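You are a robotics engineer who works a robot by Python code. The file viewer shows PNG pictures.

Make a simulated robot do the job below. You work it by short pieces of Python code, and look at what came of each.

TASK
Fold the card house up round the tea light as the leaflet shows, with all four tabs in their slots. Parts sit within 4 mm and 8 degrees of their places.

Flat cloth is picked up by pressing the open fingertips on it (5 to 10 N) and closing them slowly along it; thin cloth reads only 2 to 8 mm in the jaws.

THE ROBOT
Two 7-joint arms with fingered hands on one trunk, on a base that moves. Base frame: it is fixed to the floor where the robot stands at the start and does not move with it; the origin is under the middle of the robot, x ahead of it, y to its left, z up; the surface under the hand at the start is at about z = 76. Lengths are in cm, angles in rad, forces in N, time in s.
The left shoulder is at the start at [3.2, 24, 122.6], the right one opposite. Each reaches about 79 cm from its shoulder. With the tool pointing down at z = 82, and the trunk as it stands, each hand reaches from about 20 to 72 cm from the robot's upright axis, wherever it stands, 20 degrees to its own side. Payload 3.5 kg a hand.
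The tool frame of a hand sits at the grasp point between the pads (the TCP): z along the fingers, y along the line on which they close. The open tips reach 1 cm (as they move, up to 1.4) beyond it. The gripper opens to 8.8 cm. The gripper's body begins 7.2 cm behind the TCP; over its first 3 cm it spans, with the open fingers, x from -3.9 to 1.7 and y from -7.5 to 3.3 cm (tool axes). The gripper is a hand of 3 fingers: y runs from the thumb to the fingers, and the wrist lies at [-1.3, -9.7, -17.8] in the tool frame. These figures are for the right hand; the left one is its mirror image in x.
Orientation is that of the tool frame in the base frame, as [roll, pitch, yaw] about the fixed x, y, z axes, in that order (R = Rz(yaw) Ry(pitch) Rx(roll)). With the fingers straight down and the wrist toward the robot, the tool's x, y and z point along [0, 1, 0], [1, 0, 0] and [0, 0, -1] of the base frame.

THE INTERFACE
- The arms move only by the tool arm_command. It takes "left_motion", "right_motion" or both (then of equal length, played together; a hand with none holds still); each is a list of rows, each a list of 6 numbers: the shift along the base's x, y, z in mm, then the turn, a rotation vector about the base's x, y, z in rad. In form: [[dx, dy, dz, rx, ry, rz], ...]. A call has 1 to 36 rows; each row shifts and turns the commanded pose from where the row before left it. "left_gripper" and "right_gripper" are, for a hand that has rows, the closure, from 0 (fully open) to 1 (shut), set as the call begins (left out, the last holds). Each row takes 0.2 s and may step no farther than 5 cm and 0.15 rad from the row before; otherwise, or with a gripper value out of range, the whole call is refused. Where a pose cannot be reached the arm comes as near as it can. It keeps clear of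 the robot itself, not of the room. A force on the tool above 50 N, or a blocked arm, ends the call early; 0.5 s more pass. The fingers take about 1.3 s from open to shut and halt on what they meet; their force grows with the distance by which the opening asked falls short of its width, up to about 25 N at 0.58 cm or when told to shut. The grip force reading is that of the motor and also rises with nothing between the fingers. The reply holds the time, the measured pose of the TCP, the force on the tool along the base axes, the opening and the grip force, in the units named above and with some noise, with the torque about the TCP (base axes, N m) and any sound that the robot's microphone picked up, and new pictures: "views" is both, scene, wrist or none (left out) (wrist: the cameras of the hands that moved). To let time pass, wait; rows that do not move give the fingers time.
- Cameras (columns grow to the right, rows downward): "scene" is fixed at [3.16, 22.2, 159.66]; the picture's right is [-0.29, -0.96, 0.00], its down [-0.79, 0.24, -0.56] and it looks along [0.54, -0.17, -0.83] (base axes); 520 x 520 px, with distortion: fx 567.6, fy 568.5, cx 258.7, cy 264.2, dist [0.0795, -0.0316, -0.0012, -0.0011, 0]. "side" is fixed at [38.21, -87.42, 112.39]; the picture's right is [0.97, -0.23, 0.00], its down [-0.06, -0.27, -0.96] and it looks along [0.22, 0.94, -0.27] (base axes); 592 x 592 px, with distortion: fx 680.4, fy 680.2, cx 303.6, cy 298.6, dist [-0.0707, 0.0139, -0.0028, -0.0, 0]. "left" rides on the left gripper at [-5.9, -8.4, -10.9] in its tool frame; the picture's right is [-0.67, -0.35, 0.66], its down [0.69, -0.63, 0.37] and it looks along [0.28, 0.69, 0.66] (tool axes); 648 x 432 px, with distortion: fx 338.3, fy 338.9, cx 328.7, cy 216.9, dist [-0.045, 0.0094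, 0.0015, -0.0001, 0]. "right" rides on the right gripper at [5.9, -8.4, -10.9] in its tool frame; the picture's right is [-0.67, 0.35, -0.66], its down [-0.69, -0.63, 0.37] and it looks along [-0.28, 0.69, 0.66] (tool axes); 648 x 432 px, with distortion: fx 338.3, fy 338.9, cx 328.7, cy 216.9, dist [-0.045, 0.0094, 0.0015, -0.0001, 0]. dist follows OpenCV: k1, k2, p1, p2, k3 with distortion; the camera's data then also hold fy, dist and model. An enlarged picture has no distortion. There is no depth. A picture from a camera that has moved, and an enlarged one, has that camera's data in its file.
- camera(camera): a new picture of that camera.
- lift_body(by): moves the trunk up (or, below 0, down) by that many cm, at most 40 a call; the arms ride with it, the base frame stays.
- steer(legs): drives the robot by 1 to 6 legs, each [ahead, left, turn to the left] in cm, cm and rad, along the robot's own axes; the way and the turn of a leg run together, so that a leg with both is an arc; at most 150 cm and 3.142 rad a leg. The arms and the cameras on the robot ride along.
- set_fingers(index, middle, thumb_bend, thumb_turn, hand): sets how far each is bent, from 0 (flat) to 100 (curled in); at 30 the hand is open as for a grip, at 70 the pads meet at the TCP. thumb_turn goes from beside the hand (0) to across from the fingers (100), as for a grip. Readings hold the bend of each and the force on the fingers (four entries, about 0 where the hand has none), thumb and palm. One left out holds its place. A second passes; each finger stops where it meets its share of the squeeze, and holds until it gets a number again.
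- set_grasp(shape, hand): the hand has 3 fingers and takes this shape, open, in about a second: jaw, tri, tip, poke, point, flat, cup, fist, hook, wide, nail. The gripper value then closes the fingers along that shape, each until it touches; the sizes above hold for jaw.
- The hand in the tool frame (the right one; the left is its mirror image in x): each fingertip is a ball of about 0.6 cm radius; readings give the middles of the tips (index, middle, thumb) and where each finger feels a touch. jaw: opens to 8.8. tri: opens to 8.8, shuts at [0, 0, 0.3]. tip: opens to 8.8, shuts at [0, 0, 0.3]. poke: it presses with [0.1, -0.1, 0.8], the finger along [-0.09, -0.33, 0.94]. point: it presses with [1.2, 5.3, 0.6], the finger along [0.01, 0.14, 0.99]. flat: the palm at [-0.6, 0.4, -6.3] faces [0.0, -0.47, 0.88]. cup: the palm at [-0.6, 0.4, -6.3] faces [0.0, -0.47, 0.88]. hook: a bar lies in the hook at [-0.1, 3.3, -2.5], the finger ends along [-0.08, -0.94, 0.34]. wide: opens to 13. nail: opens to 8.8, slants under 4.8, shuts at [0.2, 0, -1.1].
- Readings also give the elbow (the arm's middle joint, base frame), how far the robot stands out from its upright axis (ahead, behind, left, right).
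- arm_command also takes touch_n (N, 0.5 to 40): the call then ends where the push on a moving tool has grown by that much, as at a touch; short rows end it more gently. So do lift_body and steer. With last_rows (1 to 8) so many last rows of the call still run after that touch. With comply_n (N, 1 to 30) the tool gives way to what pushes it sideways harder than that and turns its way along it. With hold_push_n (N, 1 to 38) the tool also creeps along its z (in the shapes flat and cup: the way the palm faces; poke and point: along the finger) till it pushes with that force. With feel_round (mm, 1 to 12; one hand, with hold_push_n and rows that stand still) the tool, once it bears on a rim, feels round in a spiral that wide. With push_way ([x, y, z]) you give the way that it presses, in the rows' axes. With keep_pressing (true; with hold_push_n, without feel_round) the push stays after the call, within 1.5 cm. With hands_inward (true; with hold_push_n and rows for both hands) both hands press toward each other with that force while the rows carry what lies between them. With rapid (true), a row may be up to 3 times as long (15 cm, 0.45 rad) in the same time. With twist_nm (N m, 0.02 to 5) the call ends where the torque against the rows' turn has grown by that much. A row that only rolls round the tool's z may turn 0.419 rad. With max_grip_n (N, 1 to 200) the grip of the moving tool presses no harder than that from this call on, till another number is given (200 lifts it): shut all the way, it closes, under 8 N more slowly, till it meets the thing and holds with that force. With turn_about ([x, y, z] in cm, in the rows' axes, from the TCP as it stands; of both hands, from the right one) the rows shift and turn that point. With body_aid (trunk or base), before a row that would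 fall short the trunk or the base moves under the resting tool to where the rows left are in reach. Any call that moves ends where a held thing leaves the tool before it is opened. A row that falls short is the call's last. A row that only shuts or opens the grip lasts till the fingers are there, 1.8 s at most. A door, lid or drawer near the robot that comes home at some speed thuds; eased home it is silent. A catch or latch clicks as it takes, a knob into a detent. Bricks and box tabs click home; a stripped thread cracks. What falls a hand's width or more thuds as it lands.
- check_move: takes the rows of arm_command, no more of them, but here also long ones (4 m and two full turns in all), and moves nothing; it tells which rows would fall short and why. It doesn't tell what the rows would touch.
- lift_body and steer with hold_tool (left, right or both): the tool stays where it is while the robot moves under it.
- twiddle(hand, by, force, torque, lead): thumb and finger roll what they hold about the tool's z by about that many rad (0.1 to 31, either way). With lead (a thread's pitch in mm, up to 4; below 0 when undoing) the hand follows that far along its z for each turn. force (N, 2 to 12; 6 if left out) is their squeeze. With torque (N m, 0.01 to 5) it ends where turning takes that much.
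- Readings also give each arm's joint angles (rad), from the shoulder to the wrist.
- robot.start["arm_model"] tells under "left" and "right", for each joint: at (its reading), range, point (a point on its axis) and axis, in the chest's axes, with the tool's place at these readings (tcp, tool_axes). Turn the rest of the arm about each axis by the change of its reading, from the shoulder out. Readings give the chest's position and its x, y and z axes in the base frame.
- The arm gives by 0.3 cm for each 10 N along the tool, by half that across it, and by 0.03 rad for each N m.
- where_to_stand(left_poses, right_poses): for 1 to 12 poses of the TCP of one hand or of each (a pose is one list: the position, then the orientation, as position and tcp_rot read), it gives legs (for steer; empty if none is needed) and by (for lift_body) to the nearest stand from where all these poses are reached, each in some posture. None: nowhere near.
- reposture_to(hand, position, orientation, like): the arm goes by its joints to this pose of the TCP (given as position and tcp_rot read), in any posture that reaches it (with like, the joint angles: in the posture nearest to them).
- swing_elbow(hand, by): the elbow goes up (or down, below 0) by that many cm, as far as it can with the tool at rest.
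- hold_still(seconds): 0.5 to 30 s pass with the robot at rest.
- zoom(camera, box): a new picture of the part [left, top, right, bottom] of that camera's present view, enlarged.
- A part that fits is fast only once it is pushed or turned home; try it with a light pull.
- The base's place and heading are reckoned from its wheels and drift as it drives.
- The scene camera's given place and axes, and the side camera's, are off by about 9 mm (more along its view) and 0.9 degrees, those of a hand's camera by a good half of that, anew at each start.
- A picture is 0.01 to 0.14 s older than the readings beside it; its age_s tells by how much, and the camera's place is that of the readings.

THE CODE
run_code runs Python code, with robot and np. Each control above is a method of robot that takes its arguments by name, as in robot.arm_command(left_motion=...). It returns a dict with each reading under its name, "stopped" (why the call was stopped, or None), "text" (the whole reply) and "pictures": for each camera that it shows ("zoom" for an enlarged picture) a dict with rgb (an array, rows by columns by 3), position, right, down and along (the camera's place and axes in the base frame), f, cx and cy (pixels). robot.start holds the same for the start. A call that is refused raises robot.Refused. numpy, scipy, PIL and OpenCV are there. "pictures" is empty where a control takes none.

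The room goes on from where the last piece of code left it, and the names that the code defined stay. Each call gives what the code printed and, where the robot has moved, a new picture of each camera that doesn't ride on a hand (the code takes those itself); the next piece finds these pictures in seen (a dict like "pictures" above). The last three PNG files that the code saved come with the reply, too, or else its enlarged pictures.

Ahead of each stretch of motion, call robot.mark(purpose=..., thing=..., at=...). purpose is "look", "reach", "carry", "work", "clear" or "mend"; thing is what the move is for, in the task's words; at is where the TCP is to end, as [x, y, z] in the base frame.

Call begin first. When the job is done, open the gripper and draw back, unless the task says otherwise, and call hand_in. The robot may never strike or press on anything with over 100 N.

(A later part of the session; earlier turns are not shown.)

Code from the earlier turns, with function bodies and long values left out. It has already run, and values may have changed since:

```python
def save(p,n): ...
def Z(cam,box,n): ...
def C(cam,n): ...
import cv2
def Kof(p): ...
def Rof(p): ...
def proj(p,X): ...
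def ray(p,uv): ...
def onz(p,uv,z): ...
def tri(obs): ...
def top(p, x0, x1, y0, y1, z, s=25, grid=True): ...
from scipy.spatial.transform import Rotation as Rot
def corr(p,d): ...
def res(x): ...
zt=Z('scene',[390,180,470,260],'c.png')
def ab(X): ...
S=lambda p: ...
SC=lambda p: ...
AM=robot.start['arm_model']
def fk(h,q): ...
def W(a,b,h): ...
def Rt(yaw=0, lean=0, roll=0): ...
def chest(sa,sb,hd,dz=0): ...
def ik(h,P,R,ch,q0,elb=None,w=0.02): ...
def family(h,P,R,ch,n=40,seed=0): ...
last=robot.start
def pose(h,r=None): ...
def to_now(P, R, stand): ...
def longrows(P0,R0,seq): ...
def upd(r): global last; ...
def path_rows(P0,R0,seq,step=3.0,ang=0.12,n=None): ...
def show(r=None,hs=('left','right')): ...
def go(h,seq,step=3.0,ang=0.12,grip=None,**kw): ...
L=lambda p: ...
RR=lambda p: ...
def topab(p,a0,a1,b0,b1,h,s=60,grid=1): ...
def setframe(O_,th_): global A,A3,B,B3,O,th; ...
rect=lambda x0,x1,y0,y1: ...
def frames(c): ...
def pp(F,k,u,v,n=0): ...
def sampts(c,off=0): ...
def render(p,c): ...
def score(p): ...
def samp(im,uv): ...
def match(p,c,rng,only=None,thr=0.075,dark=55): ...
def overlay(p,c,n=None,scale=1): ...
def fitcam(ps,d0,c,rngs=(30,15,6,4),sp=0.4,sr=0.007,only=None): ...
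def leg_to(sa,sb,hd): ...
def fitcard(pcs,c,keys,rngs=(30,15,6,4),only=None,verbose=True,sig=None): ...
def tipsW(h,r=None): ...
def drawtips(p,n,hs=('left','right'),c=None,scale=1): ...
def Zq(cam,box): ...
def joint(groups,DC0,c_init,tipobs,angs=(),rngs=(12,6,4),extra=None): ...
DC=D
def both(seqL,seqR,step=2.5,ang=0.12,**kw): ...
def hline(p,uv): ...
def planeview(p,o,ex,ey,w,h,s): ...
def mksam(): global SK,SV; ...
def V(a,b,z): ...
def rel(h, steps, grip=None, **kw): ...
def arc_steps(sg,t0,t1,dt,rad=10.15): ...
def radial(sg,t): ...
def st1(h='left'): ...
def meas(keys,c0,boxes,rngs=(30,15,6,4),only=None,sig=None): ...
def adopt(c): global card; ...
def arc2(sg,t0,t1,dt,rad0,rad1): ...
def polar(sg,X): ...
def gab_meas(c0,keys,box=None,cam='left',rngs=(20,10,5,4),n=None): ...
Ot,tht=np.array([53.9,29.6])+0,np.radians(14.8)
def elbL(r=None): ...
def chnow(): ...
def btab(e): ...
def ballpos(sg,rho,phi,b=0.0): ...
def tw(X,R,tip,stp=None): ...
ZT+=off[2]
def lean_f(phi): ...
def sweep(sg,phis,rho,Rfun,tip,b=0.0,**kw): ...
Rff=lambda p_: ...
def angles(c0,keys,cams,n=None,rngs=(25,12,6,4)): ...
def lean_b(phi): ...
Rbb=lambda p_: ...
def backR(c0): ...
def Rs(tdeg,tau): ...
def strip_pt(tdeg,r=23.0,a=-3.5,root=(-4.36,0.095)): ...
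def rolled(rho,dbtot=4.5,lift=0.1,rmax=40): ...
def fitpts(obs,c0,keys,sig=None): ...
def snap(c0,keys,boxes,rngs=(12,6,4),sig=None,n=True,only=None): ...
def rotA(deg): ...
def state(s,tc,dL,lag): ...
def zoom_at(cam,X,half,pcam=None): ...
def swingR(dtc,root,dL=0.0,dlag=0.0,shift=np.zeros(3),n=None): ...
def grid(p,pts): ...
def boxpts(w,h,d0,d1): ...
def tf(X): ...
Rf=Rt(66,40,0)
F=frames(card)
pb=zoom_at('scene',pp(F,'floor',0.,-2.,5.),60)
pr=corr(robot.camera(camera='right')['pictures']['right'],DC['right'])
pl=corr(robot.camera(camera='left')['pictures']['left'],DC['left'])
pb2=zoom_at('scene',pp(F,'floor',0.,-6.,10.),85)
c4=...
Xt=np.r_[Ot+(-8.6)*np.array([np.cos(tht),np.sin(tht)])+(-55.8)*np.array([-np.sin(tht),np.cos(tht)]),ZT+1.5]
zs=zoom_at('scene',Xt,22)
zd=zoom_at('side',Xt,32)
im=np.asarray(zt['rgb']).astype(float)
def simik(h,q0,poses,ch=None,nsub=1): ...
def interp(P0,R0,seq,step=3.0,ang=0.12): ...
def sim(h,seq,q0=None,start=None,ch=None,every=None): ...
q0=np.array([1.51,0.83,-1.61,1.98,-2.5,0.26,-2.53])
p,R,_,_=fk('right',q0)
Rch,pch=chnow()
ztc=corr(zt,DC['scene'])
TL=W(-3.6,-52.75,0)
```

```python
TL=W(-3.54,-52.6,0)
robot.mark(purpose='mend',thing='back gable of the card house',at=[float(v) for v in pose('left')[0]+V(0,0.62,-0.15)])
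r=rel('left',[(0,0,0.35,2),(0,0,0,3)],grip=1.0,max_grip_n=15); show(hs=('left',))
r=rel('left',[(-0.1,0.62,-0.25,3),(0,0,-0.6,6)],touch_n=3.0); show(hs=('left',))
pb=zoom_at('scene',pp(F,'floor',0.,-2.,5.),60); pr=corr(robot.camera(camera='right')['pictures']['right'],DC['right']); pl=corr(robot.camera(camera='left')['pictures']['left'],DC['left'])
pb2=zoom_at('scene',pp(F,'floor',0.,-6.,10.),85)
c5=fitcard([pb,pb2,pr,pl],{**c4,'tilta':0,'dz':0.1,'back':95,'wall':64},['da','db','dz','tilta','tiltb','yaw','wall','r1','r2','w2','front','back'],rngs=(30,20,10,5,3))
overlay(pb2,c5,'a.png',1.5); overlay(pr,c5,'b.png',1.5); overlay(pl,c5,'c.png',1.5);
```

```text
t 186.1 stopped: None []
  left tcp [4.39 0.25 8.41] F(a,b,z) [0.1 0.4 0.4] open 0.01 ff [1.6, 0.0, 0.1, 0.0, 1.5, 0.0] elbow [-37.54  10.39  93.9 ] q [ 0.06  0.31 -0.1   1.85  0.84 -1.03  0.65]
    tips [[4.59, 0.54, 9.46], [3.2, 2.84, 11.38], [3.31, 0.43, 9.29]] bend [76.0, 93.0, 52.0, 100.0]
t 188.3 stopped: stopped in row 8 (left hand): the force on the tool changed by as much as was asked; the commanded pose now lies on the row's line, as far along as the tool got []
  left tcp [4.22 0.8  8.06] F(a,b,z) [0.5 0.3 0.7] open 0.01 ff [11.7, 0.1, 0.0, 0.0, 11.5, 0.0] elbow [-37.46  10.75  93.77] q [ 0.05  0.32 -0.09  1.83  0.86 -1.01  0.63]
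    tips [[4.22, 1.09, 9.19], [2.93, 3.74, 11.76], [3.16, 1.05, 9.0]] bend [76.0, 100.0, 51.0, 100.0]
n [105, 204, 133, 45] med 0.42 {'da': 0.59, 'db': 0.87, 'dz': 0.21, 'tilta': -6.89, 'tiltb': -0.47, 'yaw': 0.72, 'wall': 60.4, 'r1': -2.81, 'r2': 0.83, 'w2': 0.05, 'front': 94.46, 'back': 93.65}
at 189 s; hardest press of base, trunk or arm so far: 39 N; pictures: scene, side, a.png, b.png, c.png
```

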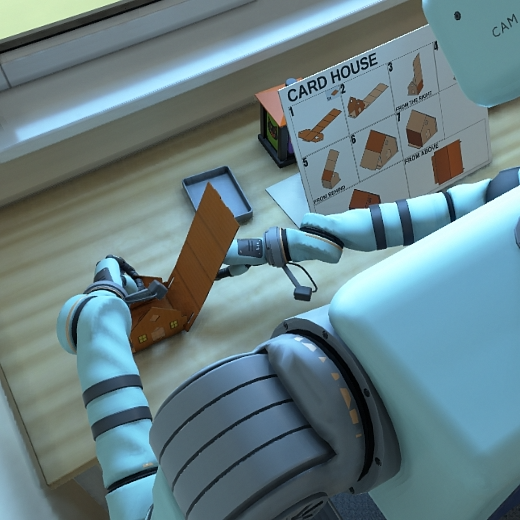

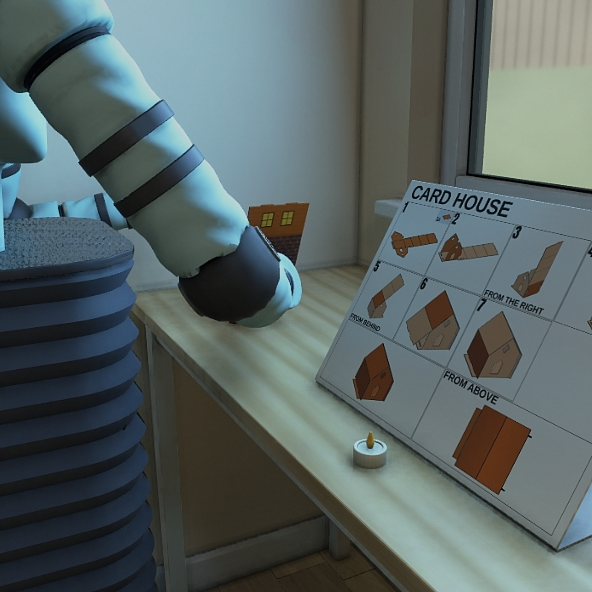

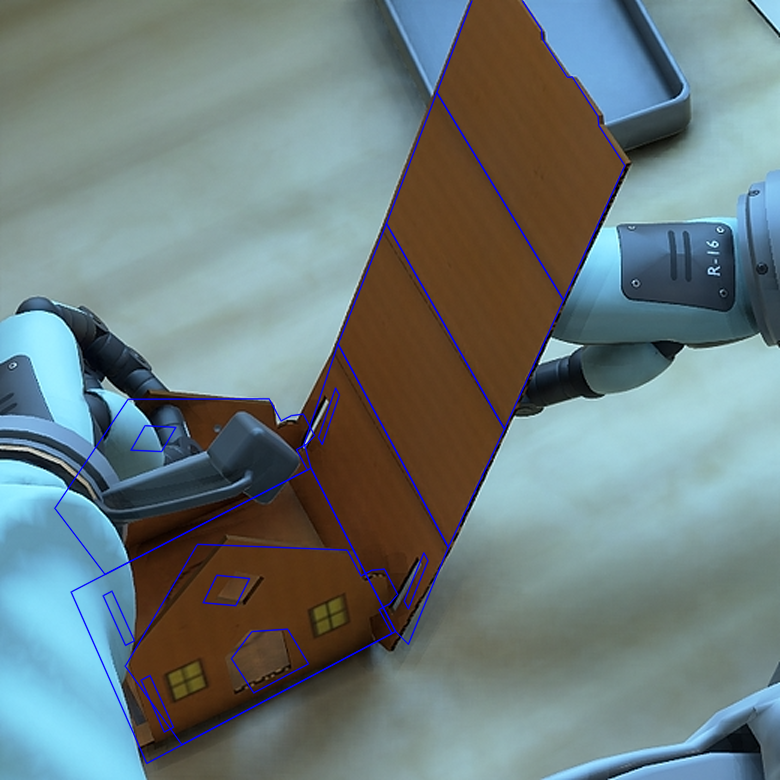

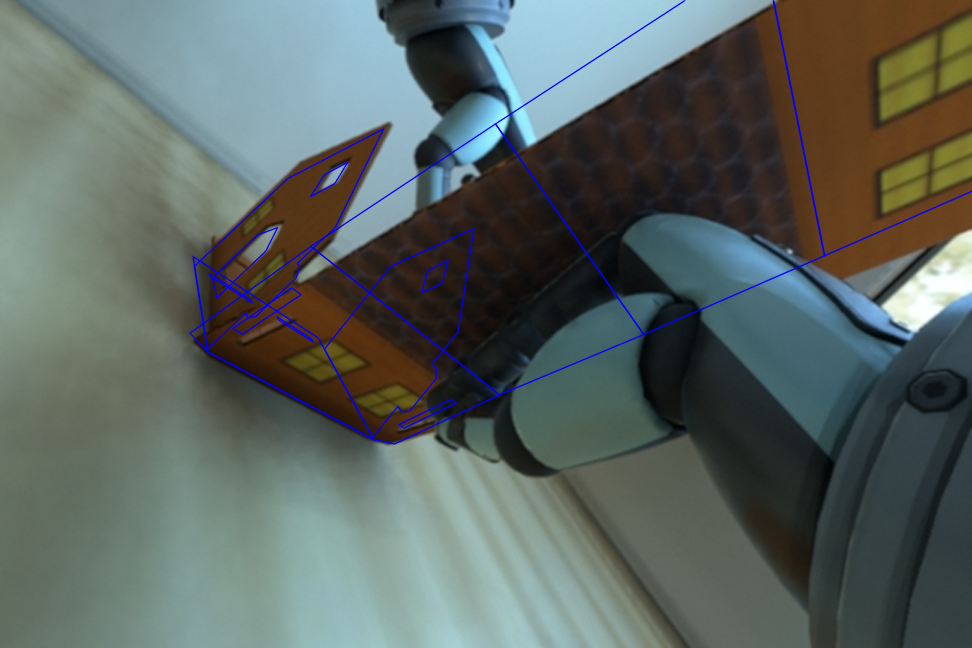

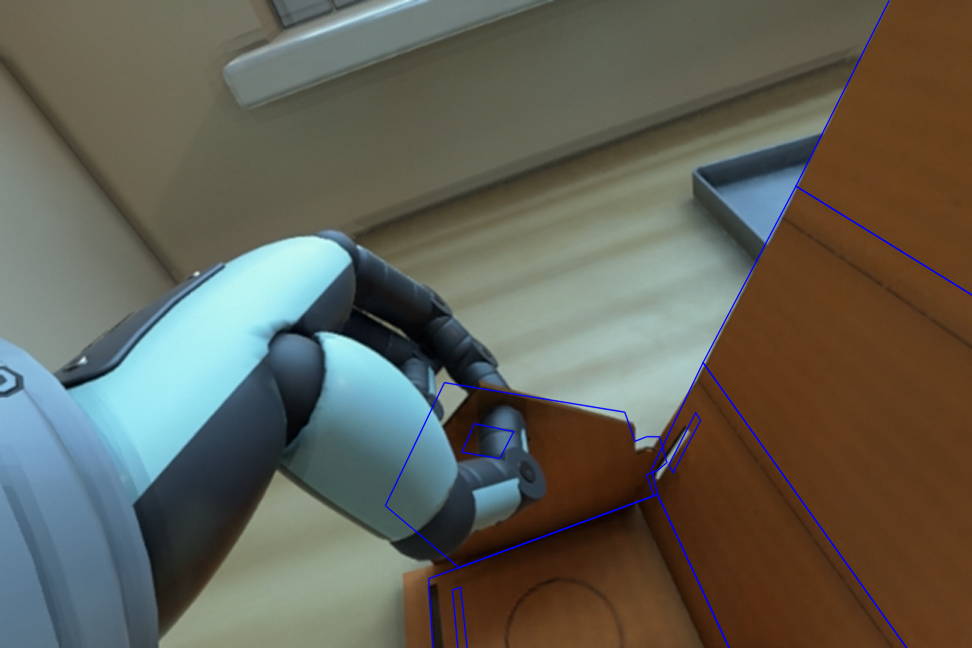

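```python
def score(ps,c,rg=3):
    return sum(len(match(p,c,rg,None)[0]) for p in ps)
def multi(ps,c0,keys,starts,rngs=(20,10,5,3)):
    res=[]
    for s_ in starts:
        c=fitcard(ps,{**c0,**s_},keys,rngs=rngs,verbose=False); res.append((score(ps,c,2),c))
    res.sort(key=lambda x:-x[0])
    for sc_,c in res[:3]: print(sc_,{k:round(c[k],2) for k in keys})
    return res[0][1]
PS=[pb,pb2,pr,pl]
c5=multi(PS,{**c4,'tilta':0,'dz':0.1,'back':95,'wall':60,'r1':5,'w2':0,'front':90.6},['da','db','yaw','wall','r1','r2','back'],[dict(db=d,wall=w,back=bk) for d in(1.3,1.8) for w in (56,61) for bk in (93,98)])
c5=fitcard(PS,c5,['da','db','dz','tilta','tiltb','yaw','wall','r1','r2','w2','front','back'],rngs=(6,4,3))
overlay(pb2,c5,'a.png',1.5); overlay(pr,c5,'b.png',1.5); overlay(pl,c5,'c.png',1.5);
```

```text
Traceback (most recent call last):
  File "code107", line 11, in <module>
    c5=multi(PS,{**c4,'tilta':0,'dz':0.1,'back':95,'wall':60,'r1':5,'w2':0,'front':90.6},['da','db','yaw','wall','r1','r2','back'],[dict(db=d,wall=w,back=bk) for d in(1.3,1.8) for w in (56,61) for bk in (93,98)])
  File "code107", line 6, in multi
    c=fitcard(ps,{**c0,**s_},keys,rngs=rngs,verbose=False); res.append((score(ps,c,2),c))
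  File "code22", line 6, in fitcard
    ms=[match(p,c,rg,only) for p in pcs]; x0=np.array([c[k] for k in keys])
        ~~~~~^^^^^^^^^^^^^
  File "code20", line 63, in match
    M=render(p,c).astype('float32'); sc,br=score(p); H,Wd=M.shape
                                           ~~~~~^^^
TypeError: score() missing 1 required positional argument: 'c'
at 189 s; hardest press of base, trunk or arm so far: 39 N; pictures: none, as the robot has not moved
```

```python
def score(p):
    im=cv2.GaussianBlur(np.asarray(p['rgb']).astype('float32'),(0,0),0.7)
    return (im[...,0]-im[...,1])/(im[...,0]+im[...,1]+8), im.mean(2)
def nfit(ps,c,rg=2): return sum(len(match(p,c,rg,None)[0]) for p in ps)
def multi(ps,c0,keys,starts,rngs=(20,10,5,3)):
    res=[]
    for s_ in starts:
        c=fitcard(ps,{**c0,**s_},keys,rngs=rngs,verbose=False); res.append((nfit(ps,c),c))
    res.sort(key=lambda x:-x[0])
    for sc_,c in res[:3]: print(sc_,{k:round(c[k],2) for k in keys})
    return res[0][1]
PS=[pb,pb2,pr,pl]
c5=multi(PS,{**c4,'tilta':0,'dz':0.1,'back':95,'wall':60,'r1':5,'w2':0,'front':90.6},['da','db','yaw','wall','r1','r2','back'],[dict(db=d,wall=w,back=bk) for d in(1.3,1.8) for w in (56,61) for bk in (93,98)])
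c5=fitcard(PS,c5,['da','db','dz','tilta','tiltb','yaw','wall','r1','r2','w2','front','back'],rngs=(6,4,3))
overlay(pb2,c5,'a.png',1.5); overlay(pr,c5,'b.png',1.5); overlay(pl,c5,'c.png',1.5);
```

```text
513 {'da': 0.92, 'db': 1.65, 'yaw': 1.85, 'wall': 58.49, 'r1': 5.27, 'r2': 0.56, 'back': 95.66}
513 {'da': 0.92, 'db': 1.65, 'yaw': 1.85, 'wall': 58.5, 'r1': 5.26, 'r2': 0.57, 'back': 95.67}
512 {'da': 0.92, 'db': 1.64, 'yaw': 1.85, 'wall': 58.52, 'r1': 5.23, 'r2': 0.58, 'back': 95.69}
n [133, 230, 211, 37] med 0.43 {'da': 0.88, 'db': 1.73, 'dz': 0.15, 'tilta': -1.62, 'tiltb': 0.22, 'yaw': 1.97, 'wall': 55.4, 'r1': 6.98, 'r2': 0.17, 'w2': 1.14, 'front': 91.88, 'back': 94.54}
at 189 s; hardest press of base, trunk or arm so far: 39 N; pictures: a.png, b.png, c.png
```

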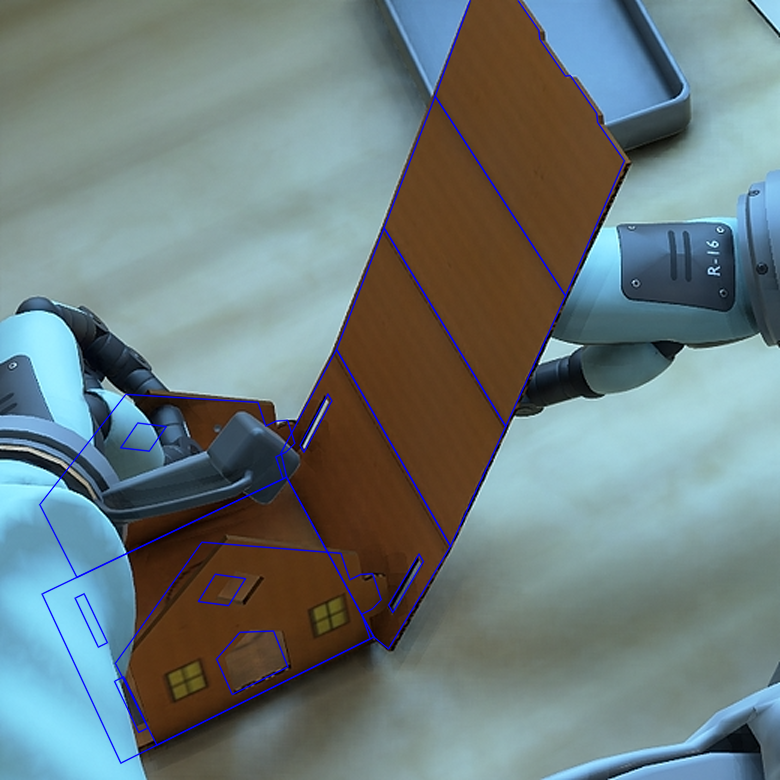

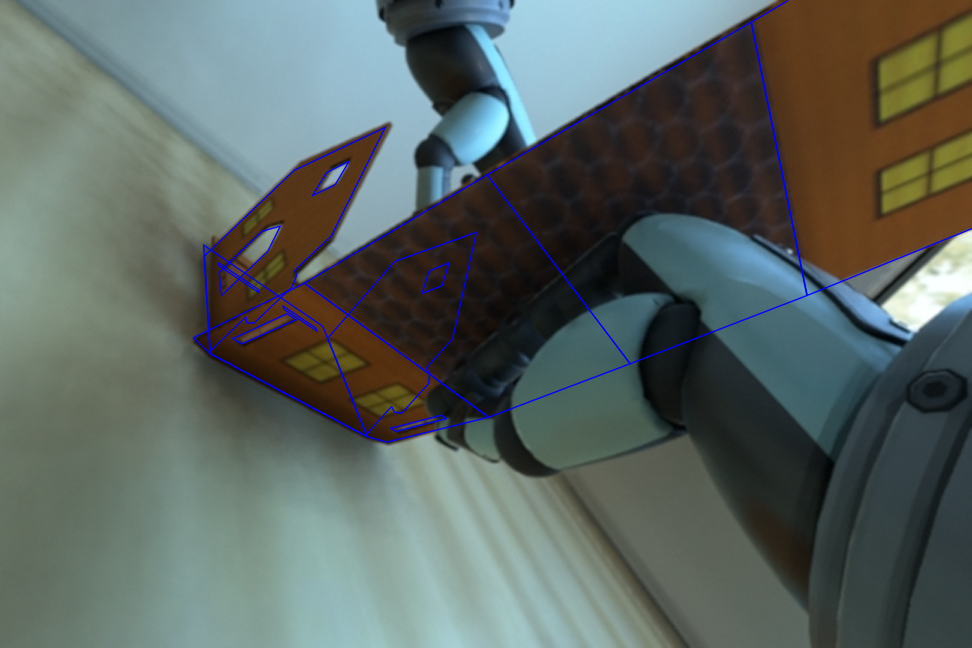

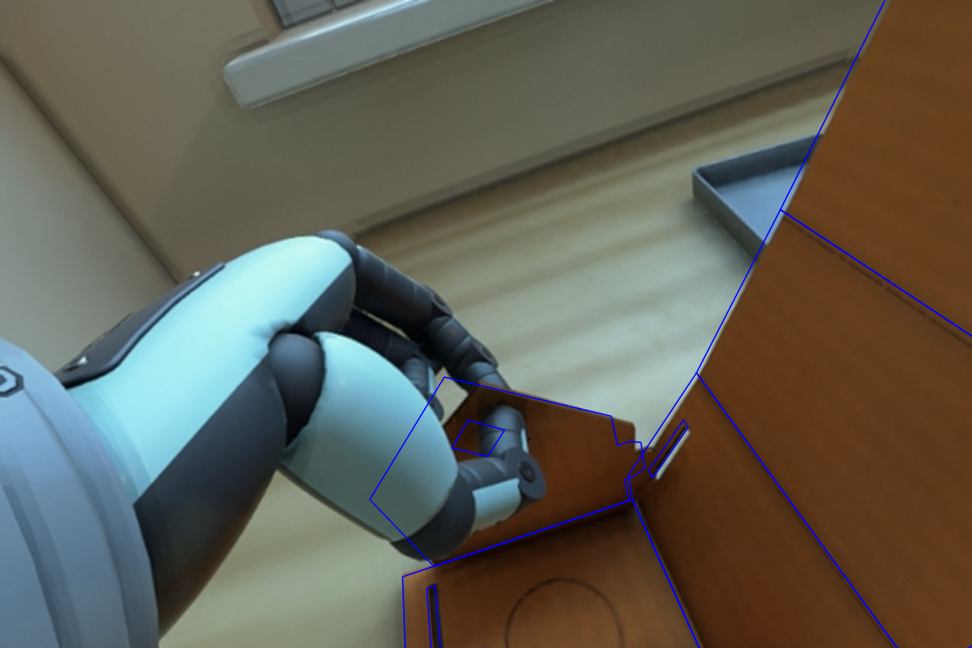

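```python
c5=multi(PS,{**c5,'tiltb':0,'front':90.6},['da','db','dz','tilta','yaw','wall','r1','r2','back'],[dict(db=d,tilta=t,dz=0.1+0.076*t,wall=58.5+t,back=bk) for d in(1.6,) for t in (3,5) for bk in (96,101)])
c5=fitcard(PS,c5,['da','db','dz','tilta','tiltb','yaw','wall','r1','r2','w2','front','back'],rngs=(6,4,3))
overlay(pb2,c5,'a.png',1.5); overlay(pr,c5,'b.png',1.5); overlay(pl,c5,'c.png',1.5);
Fk=frames(c5); o,U,Vv,N=Fk['back']; PL,RL=pose('left'); tl=np.array(last['left_fingertips'])@RL.T+PL
print('tips on gable r,v,n',np.round(np.c_[(tl-o)@U,(tl-o)@Vv,(tl-o)@N],2))
```

```text
577 {'da': 0.95, 'db': 1.72, 'dz': 0.43, 'tilta': 2.11, 'yaw': 1.85, 'wall': 58.98, 'r1': 7.44, 'r2': -0.17, 'back': 97.94}
576 {'da': 0.94, 'db': 1.72, 'dz': 0.42, 'tilta': 2.1, 'yaw': 1.86, 'wall': 58.98, 'r1': 7.44, 'r2': -0.17, 'back': 97.93}
576 {'da': 0.95, 'db': 1.71, 'dz': 0.42, 'tilta': 2.08, 'yaw': 1.85, 'wall': 59.0, 'r1': 7.39, 'r2': -0.15, 'back': 97.96}
n [140, 230, 229, 4] med 0.4 {'da': 0.89, 'db': 1.71, 'dz': 0.45, 'tilta': 2.3, 'tiltb': 0.19, 'yaw': 1.95, 'wall': 59.44, 'r1': 6.9, 'r2': 0.16, 'w2': 1.13, 'front': 90.09, 'back': 97.86}
tips on gable r,v,n [[ 8.69 -0.39 -0.5 ]
 [11.29  2.41  0.36]
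 [ 8.65 -0.39  0.58]]
at 189 s; hardest press of base, trunk or arm so far: 39 N; pictures: a.png, b.png, c.png
```

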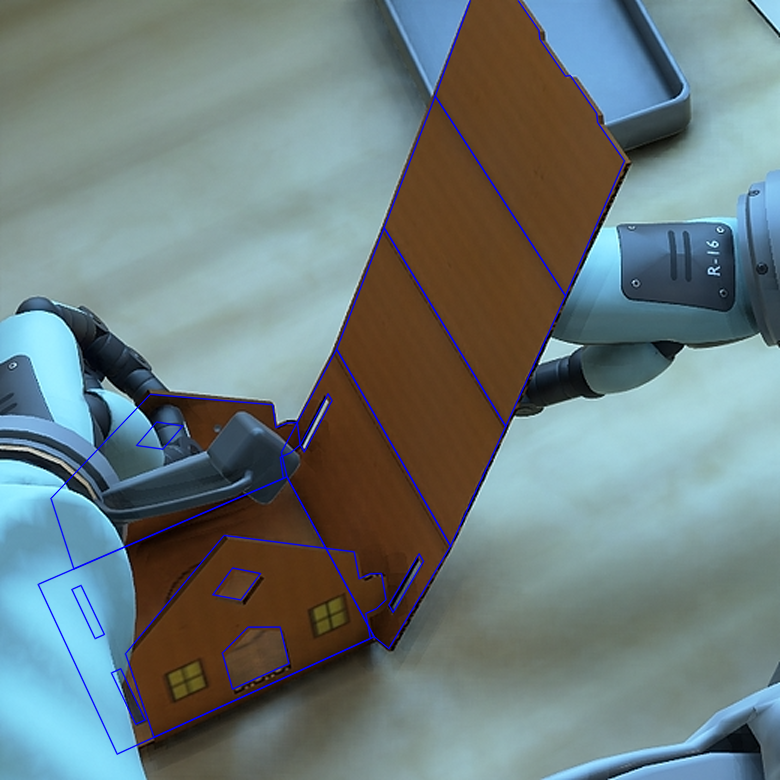

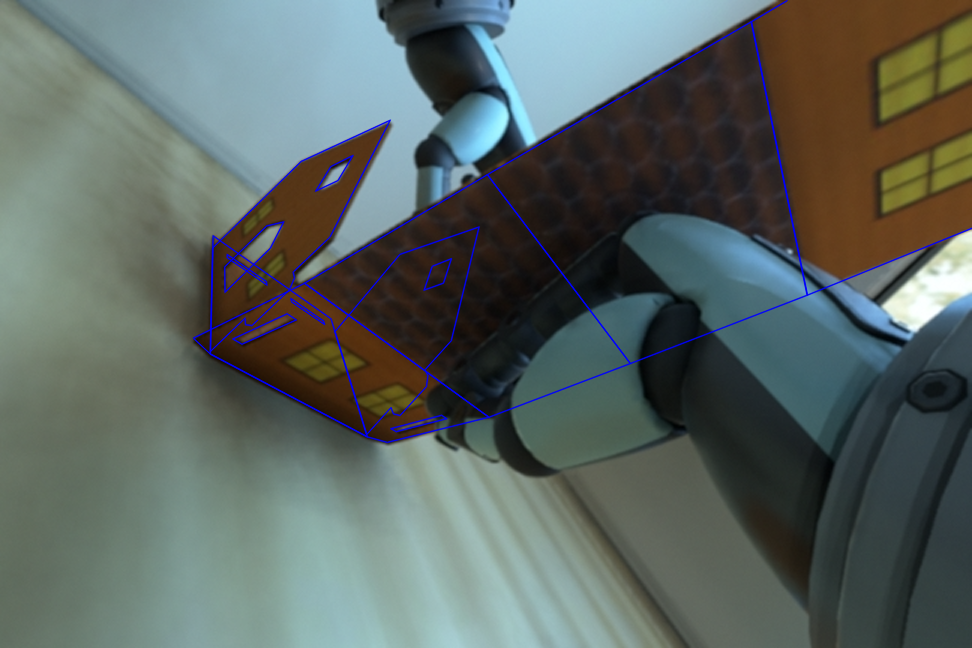

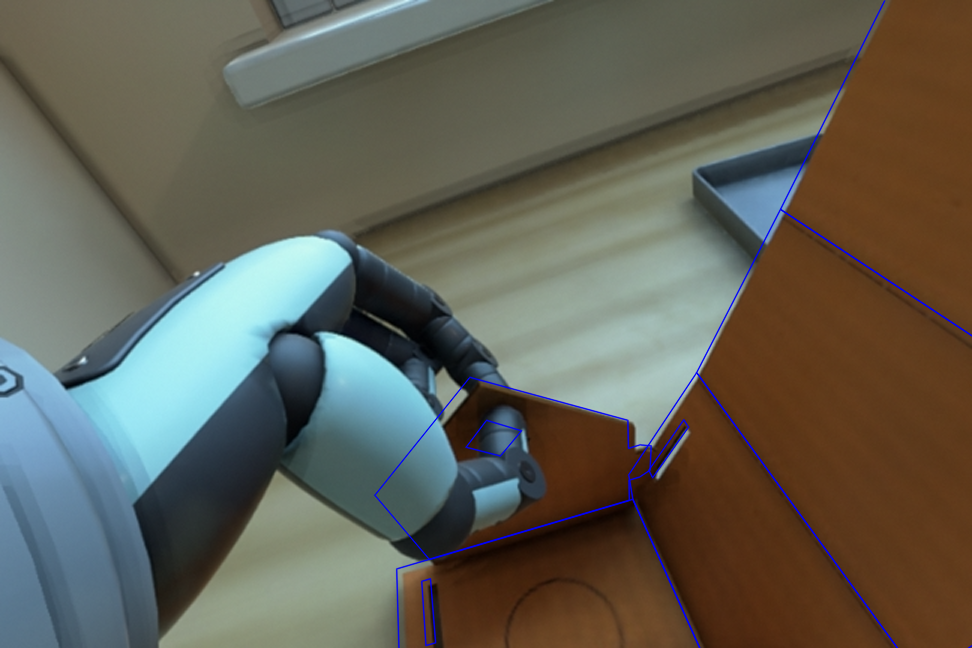

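```python
robot.mark(purpose='mend',thing='back gable of the card house',at=[float(v) for v in pose('left')[0]+V(0,0.15,-0.35)])
r=rel('left',[(0,0.15,-0.33,3),(0,0,0,2)]); show(hs=('left',)); print([l for l in r['text'].split('\n') if 'mean' in l])
pb=zoom_at('scene',pp(F,'floor',0.,-2.,5.),60); pr=corr(robot.camera(camera='right')['pictures']['right'],DC['right']); pl=corr(robot.camera(camera='left')['pictures']['left'],DC['left'])
pb2=zoom_at('scene',pp(F,'floor',0.,-6.,10.),85); PS=[pb,pb2,pr,pl]
c6=multi(PS,{**c5,'tiltb':0,'front':90.6},['da','db','dz','tilta','yaw','wall','r1','r2','back'],[dict(tilta=t,dz=0.1+0.076*t,wall=58.5+t) for t in (0,2)])
overlay(pb2,c6,'a.png',1.5); overlay(pr,c6,'b.png',1.5); overlay(pl,c6,'c.png',1.5);
```

```text
t 190.5 stopped: None []
  left tcp [4.12 0.91 7.89] F(a,b,z) [-1.   1.   4.5] open 0.01 ff [12.7, 0.0, 0.1, 0.0, 12.4, 0.0] elbow [-38.    11.12  93.92] q [ 0.05  0.33 -0.09  1.82  0.87 -1.    0.62]
    tips [[4.13, 1.2, 9.02], [2.84, 3.85, 11.59], [3.07, 1.16, 8.83]] bend [76.0, 100.0, 51.0, 100.0]
['left_mean force: [-0.71, -0.06, 3.26]', 'right_mean force: [0.2, -0.18, -0.34]']
718 {'da': 1.02, 'db': 1.54, 'dz': 0.19, 'tilta': -1.17, 'yaw': 1.61, 'wall': 58.08, 'r1': 7.54, 'r2': -0.29, 'back': 97.82}
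716 {'da': 1.02, 'db': 1.54, 'dz': 0.18, 'tilta': -1.19, 'yaw': 1.62, 'wall': 58.05, 'r1': 7.54, 'r2': -0.28, 'back': 97.79}
at 192 s; hardest press of base, trunk or arm so far: 39 N; pictures: scene, side, a.png, b.png, c.png
```

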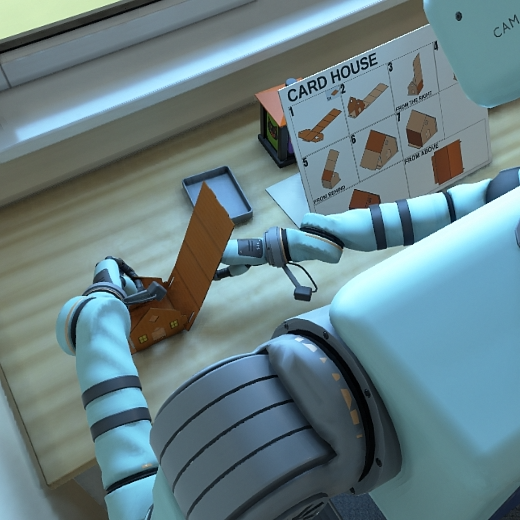

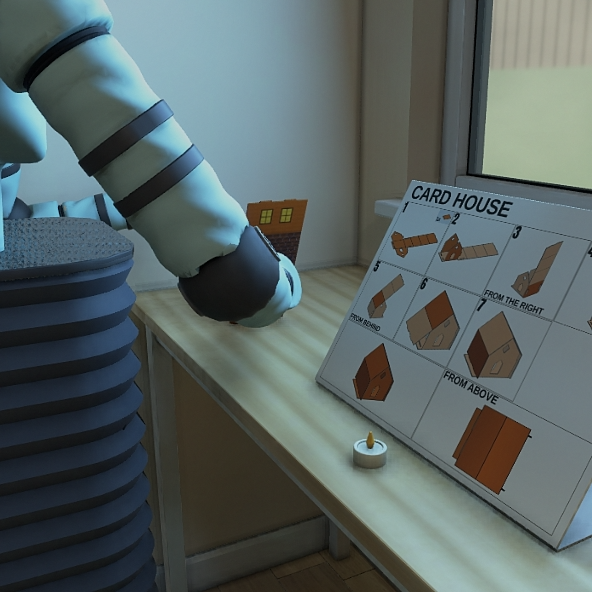

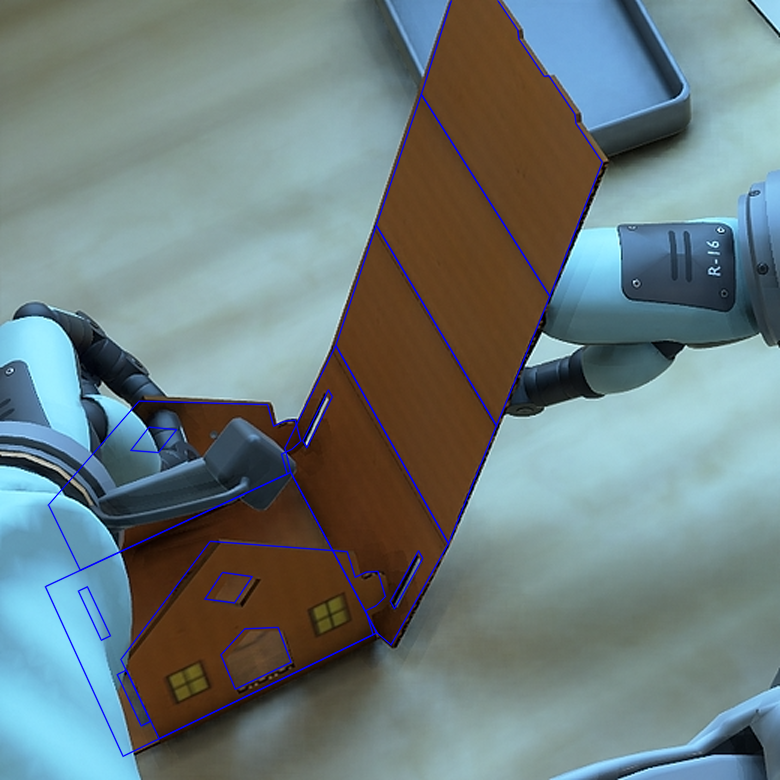

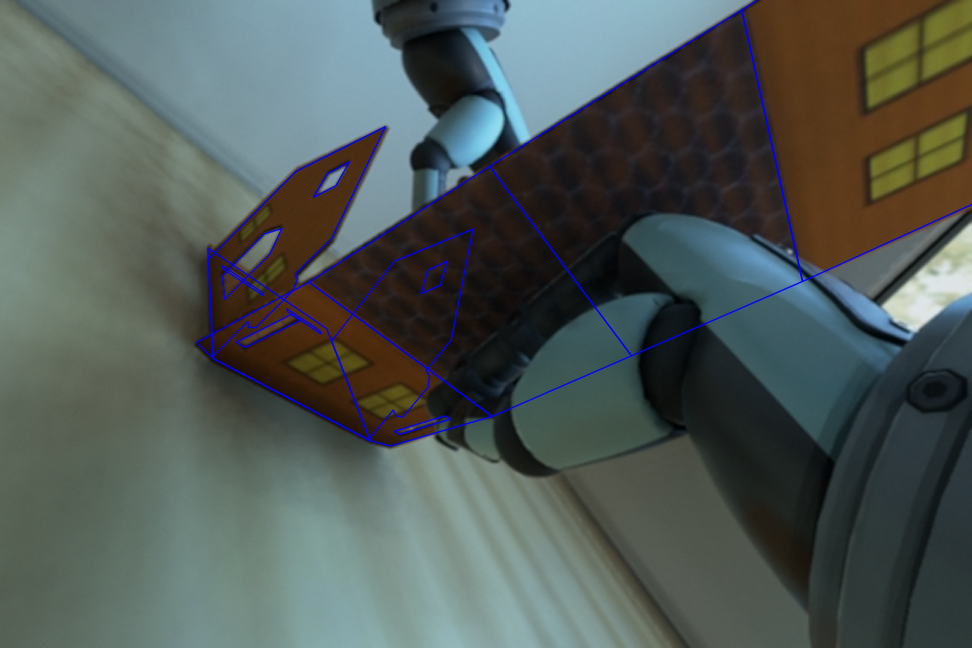

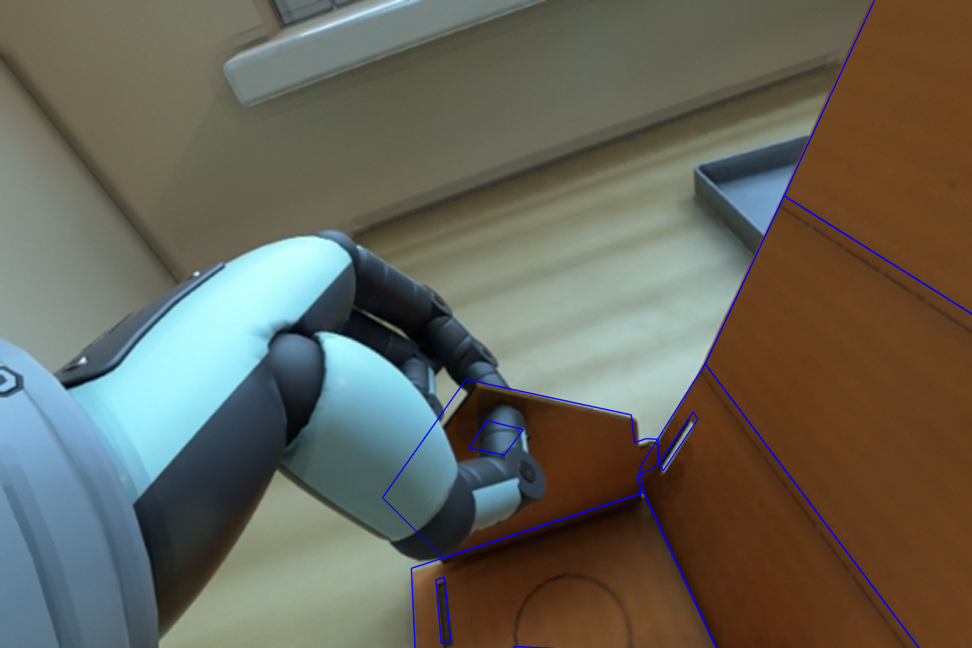

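```python
Rf=Rt(66,40,0)
seq=[(W(2.3,-7.6,8.6),Rf,1.6),(W(2.9,-3.45,9.8),Rf,0.9)]
robot.mark(purpose='work',thing='eave crease of the card house',at=[float(v) for v in seq[-1][0]])
r=go('right',seq); show()
pb=zoom_at('scene',pp(F,'floor',1.,-1.,5.),60); pr=corr(robot.camera(camera='right')['pictures']['right'],DC['right']); pl=corr(robot.camera(camera='left')['pictures']['left'],DC['left'])
pb2=zoom_at('scene',pp(F,'floor',1.,-1.,10.),85); pa=zoom_at('side',pp(F,'floor',0.,-2.,11.),95); PS=[pb,pb2,pr,pa]
c7=multi(PS,{**c6,'tilta':0,'dz':0.12,'front':90.6},['da','db','yaw','wall','r1','r2','w2','back'],[dict(wall=w,r1=r1,r2=r2,w2=0) for w,r1,r2 in ((70,55,0),(70,55,-10),(72,48,0),(85,28,0))])
overlay(pb2,c7,'a.png',1.5); overlay(pr,c7,'b.png',1.5); overlay(pa,c7,'c.png',1.3);
```

```text
t 193.8 stopped: None []
  left tcp [4.13 0.91 7.91] F(a,b,z) [0.2 0.3 3.3] open 0.01 ff [13.9, 0.0, 0.0, 0.1, 13.6, 0.0] elbow [-38.    11.12  93.92] q [ 0.05  0.33 -0.09  1.82  0.87 -1.    0.62]
    tips [[4.24, 1.2, 8.99], [2.85, 3.88, 11.66], [3.07, 1.16, 8.85]] bend [76.0, 100.0, 50.0, 100.0]
  right tcp [ 3.   -3.49  9.79] F(a,b,z) [ 0.3 -1.4  0.4] open 0.0 ff [0.0, 0.0, 0.1, 0.0, 0.1, 0.0] elbow [-15.83 -46.74  99.4 ] q [ 0.7   0.22 -1.1   1.33 -2.88  0.1  -2.78]
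    tips [[2.6, -3.28, 9.52], [3.94, -3.56, 9.65], [3.21, -3.8, 9.32]] bend [71.0, 71.0, 70.0, 100.0]
484 {'da': 0.96, 'db': 1.6, 'yaw': 2.37, 'wall': 69.09, 'r1': 60.44, 'r2': -3.84, 'w2': -0.16, 'back': 99.74}
365 {'da': 0.95, 'db': 1.61, 'yaw': 2.2, 'wall': 68.77, 'r1': 60.0, 'r2': -0.14, 'w2': -28.09, 'back': 99.76}
307 {'da': 0.96, 'db': 1.62, 'yaw': 2.4, 'wall': 72.64, 'r1': 51.88, 'r2': 6.19, 'w2': -31.8, 'back': 100.23}
at 195 s; hardest press of base, trunk or arm so far: 39 N; pictures: scene, side, a.png, b.png, c.png
```

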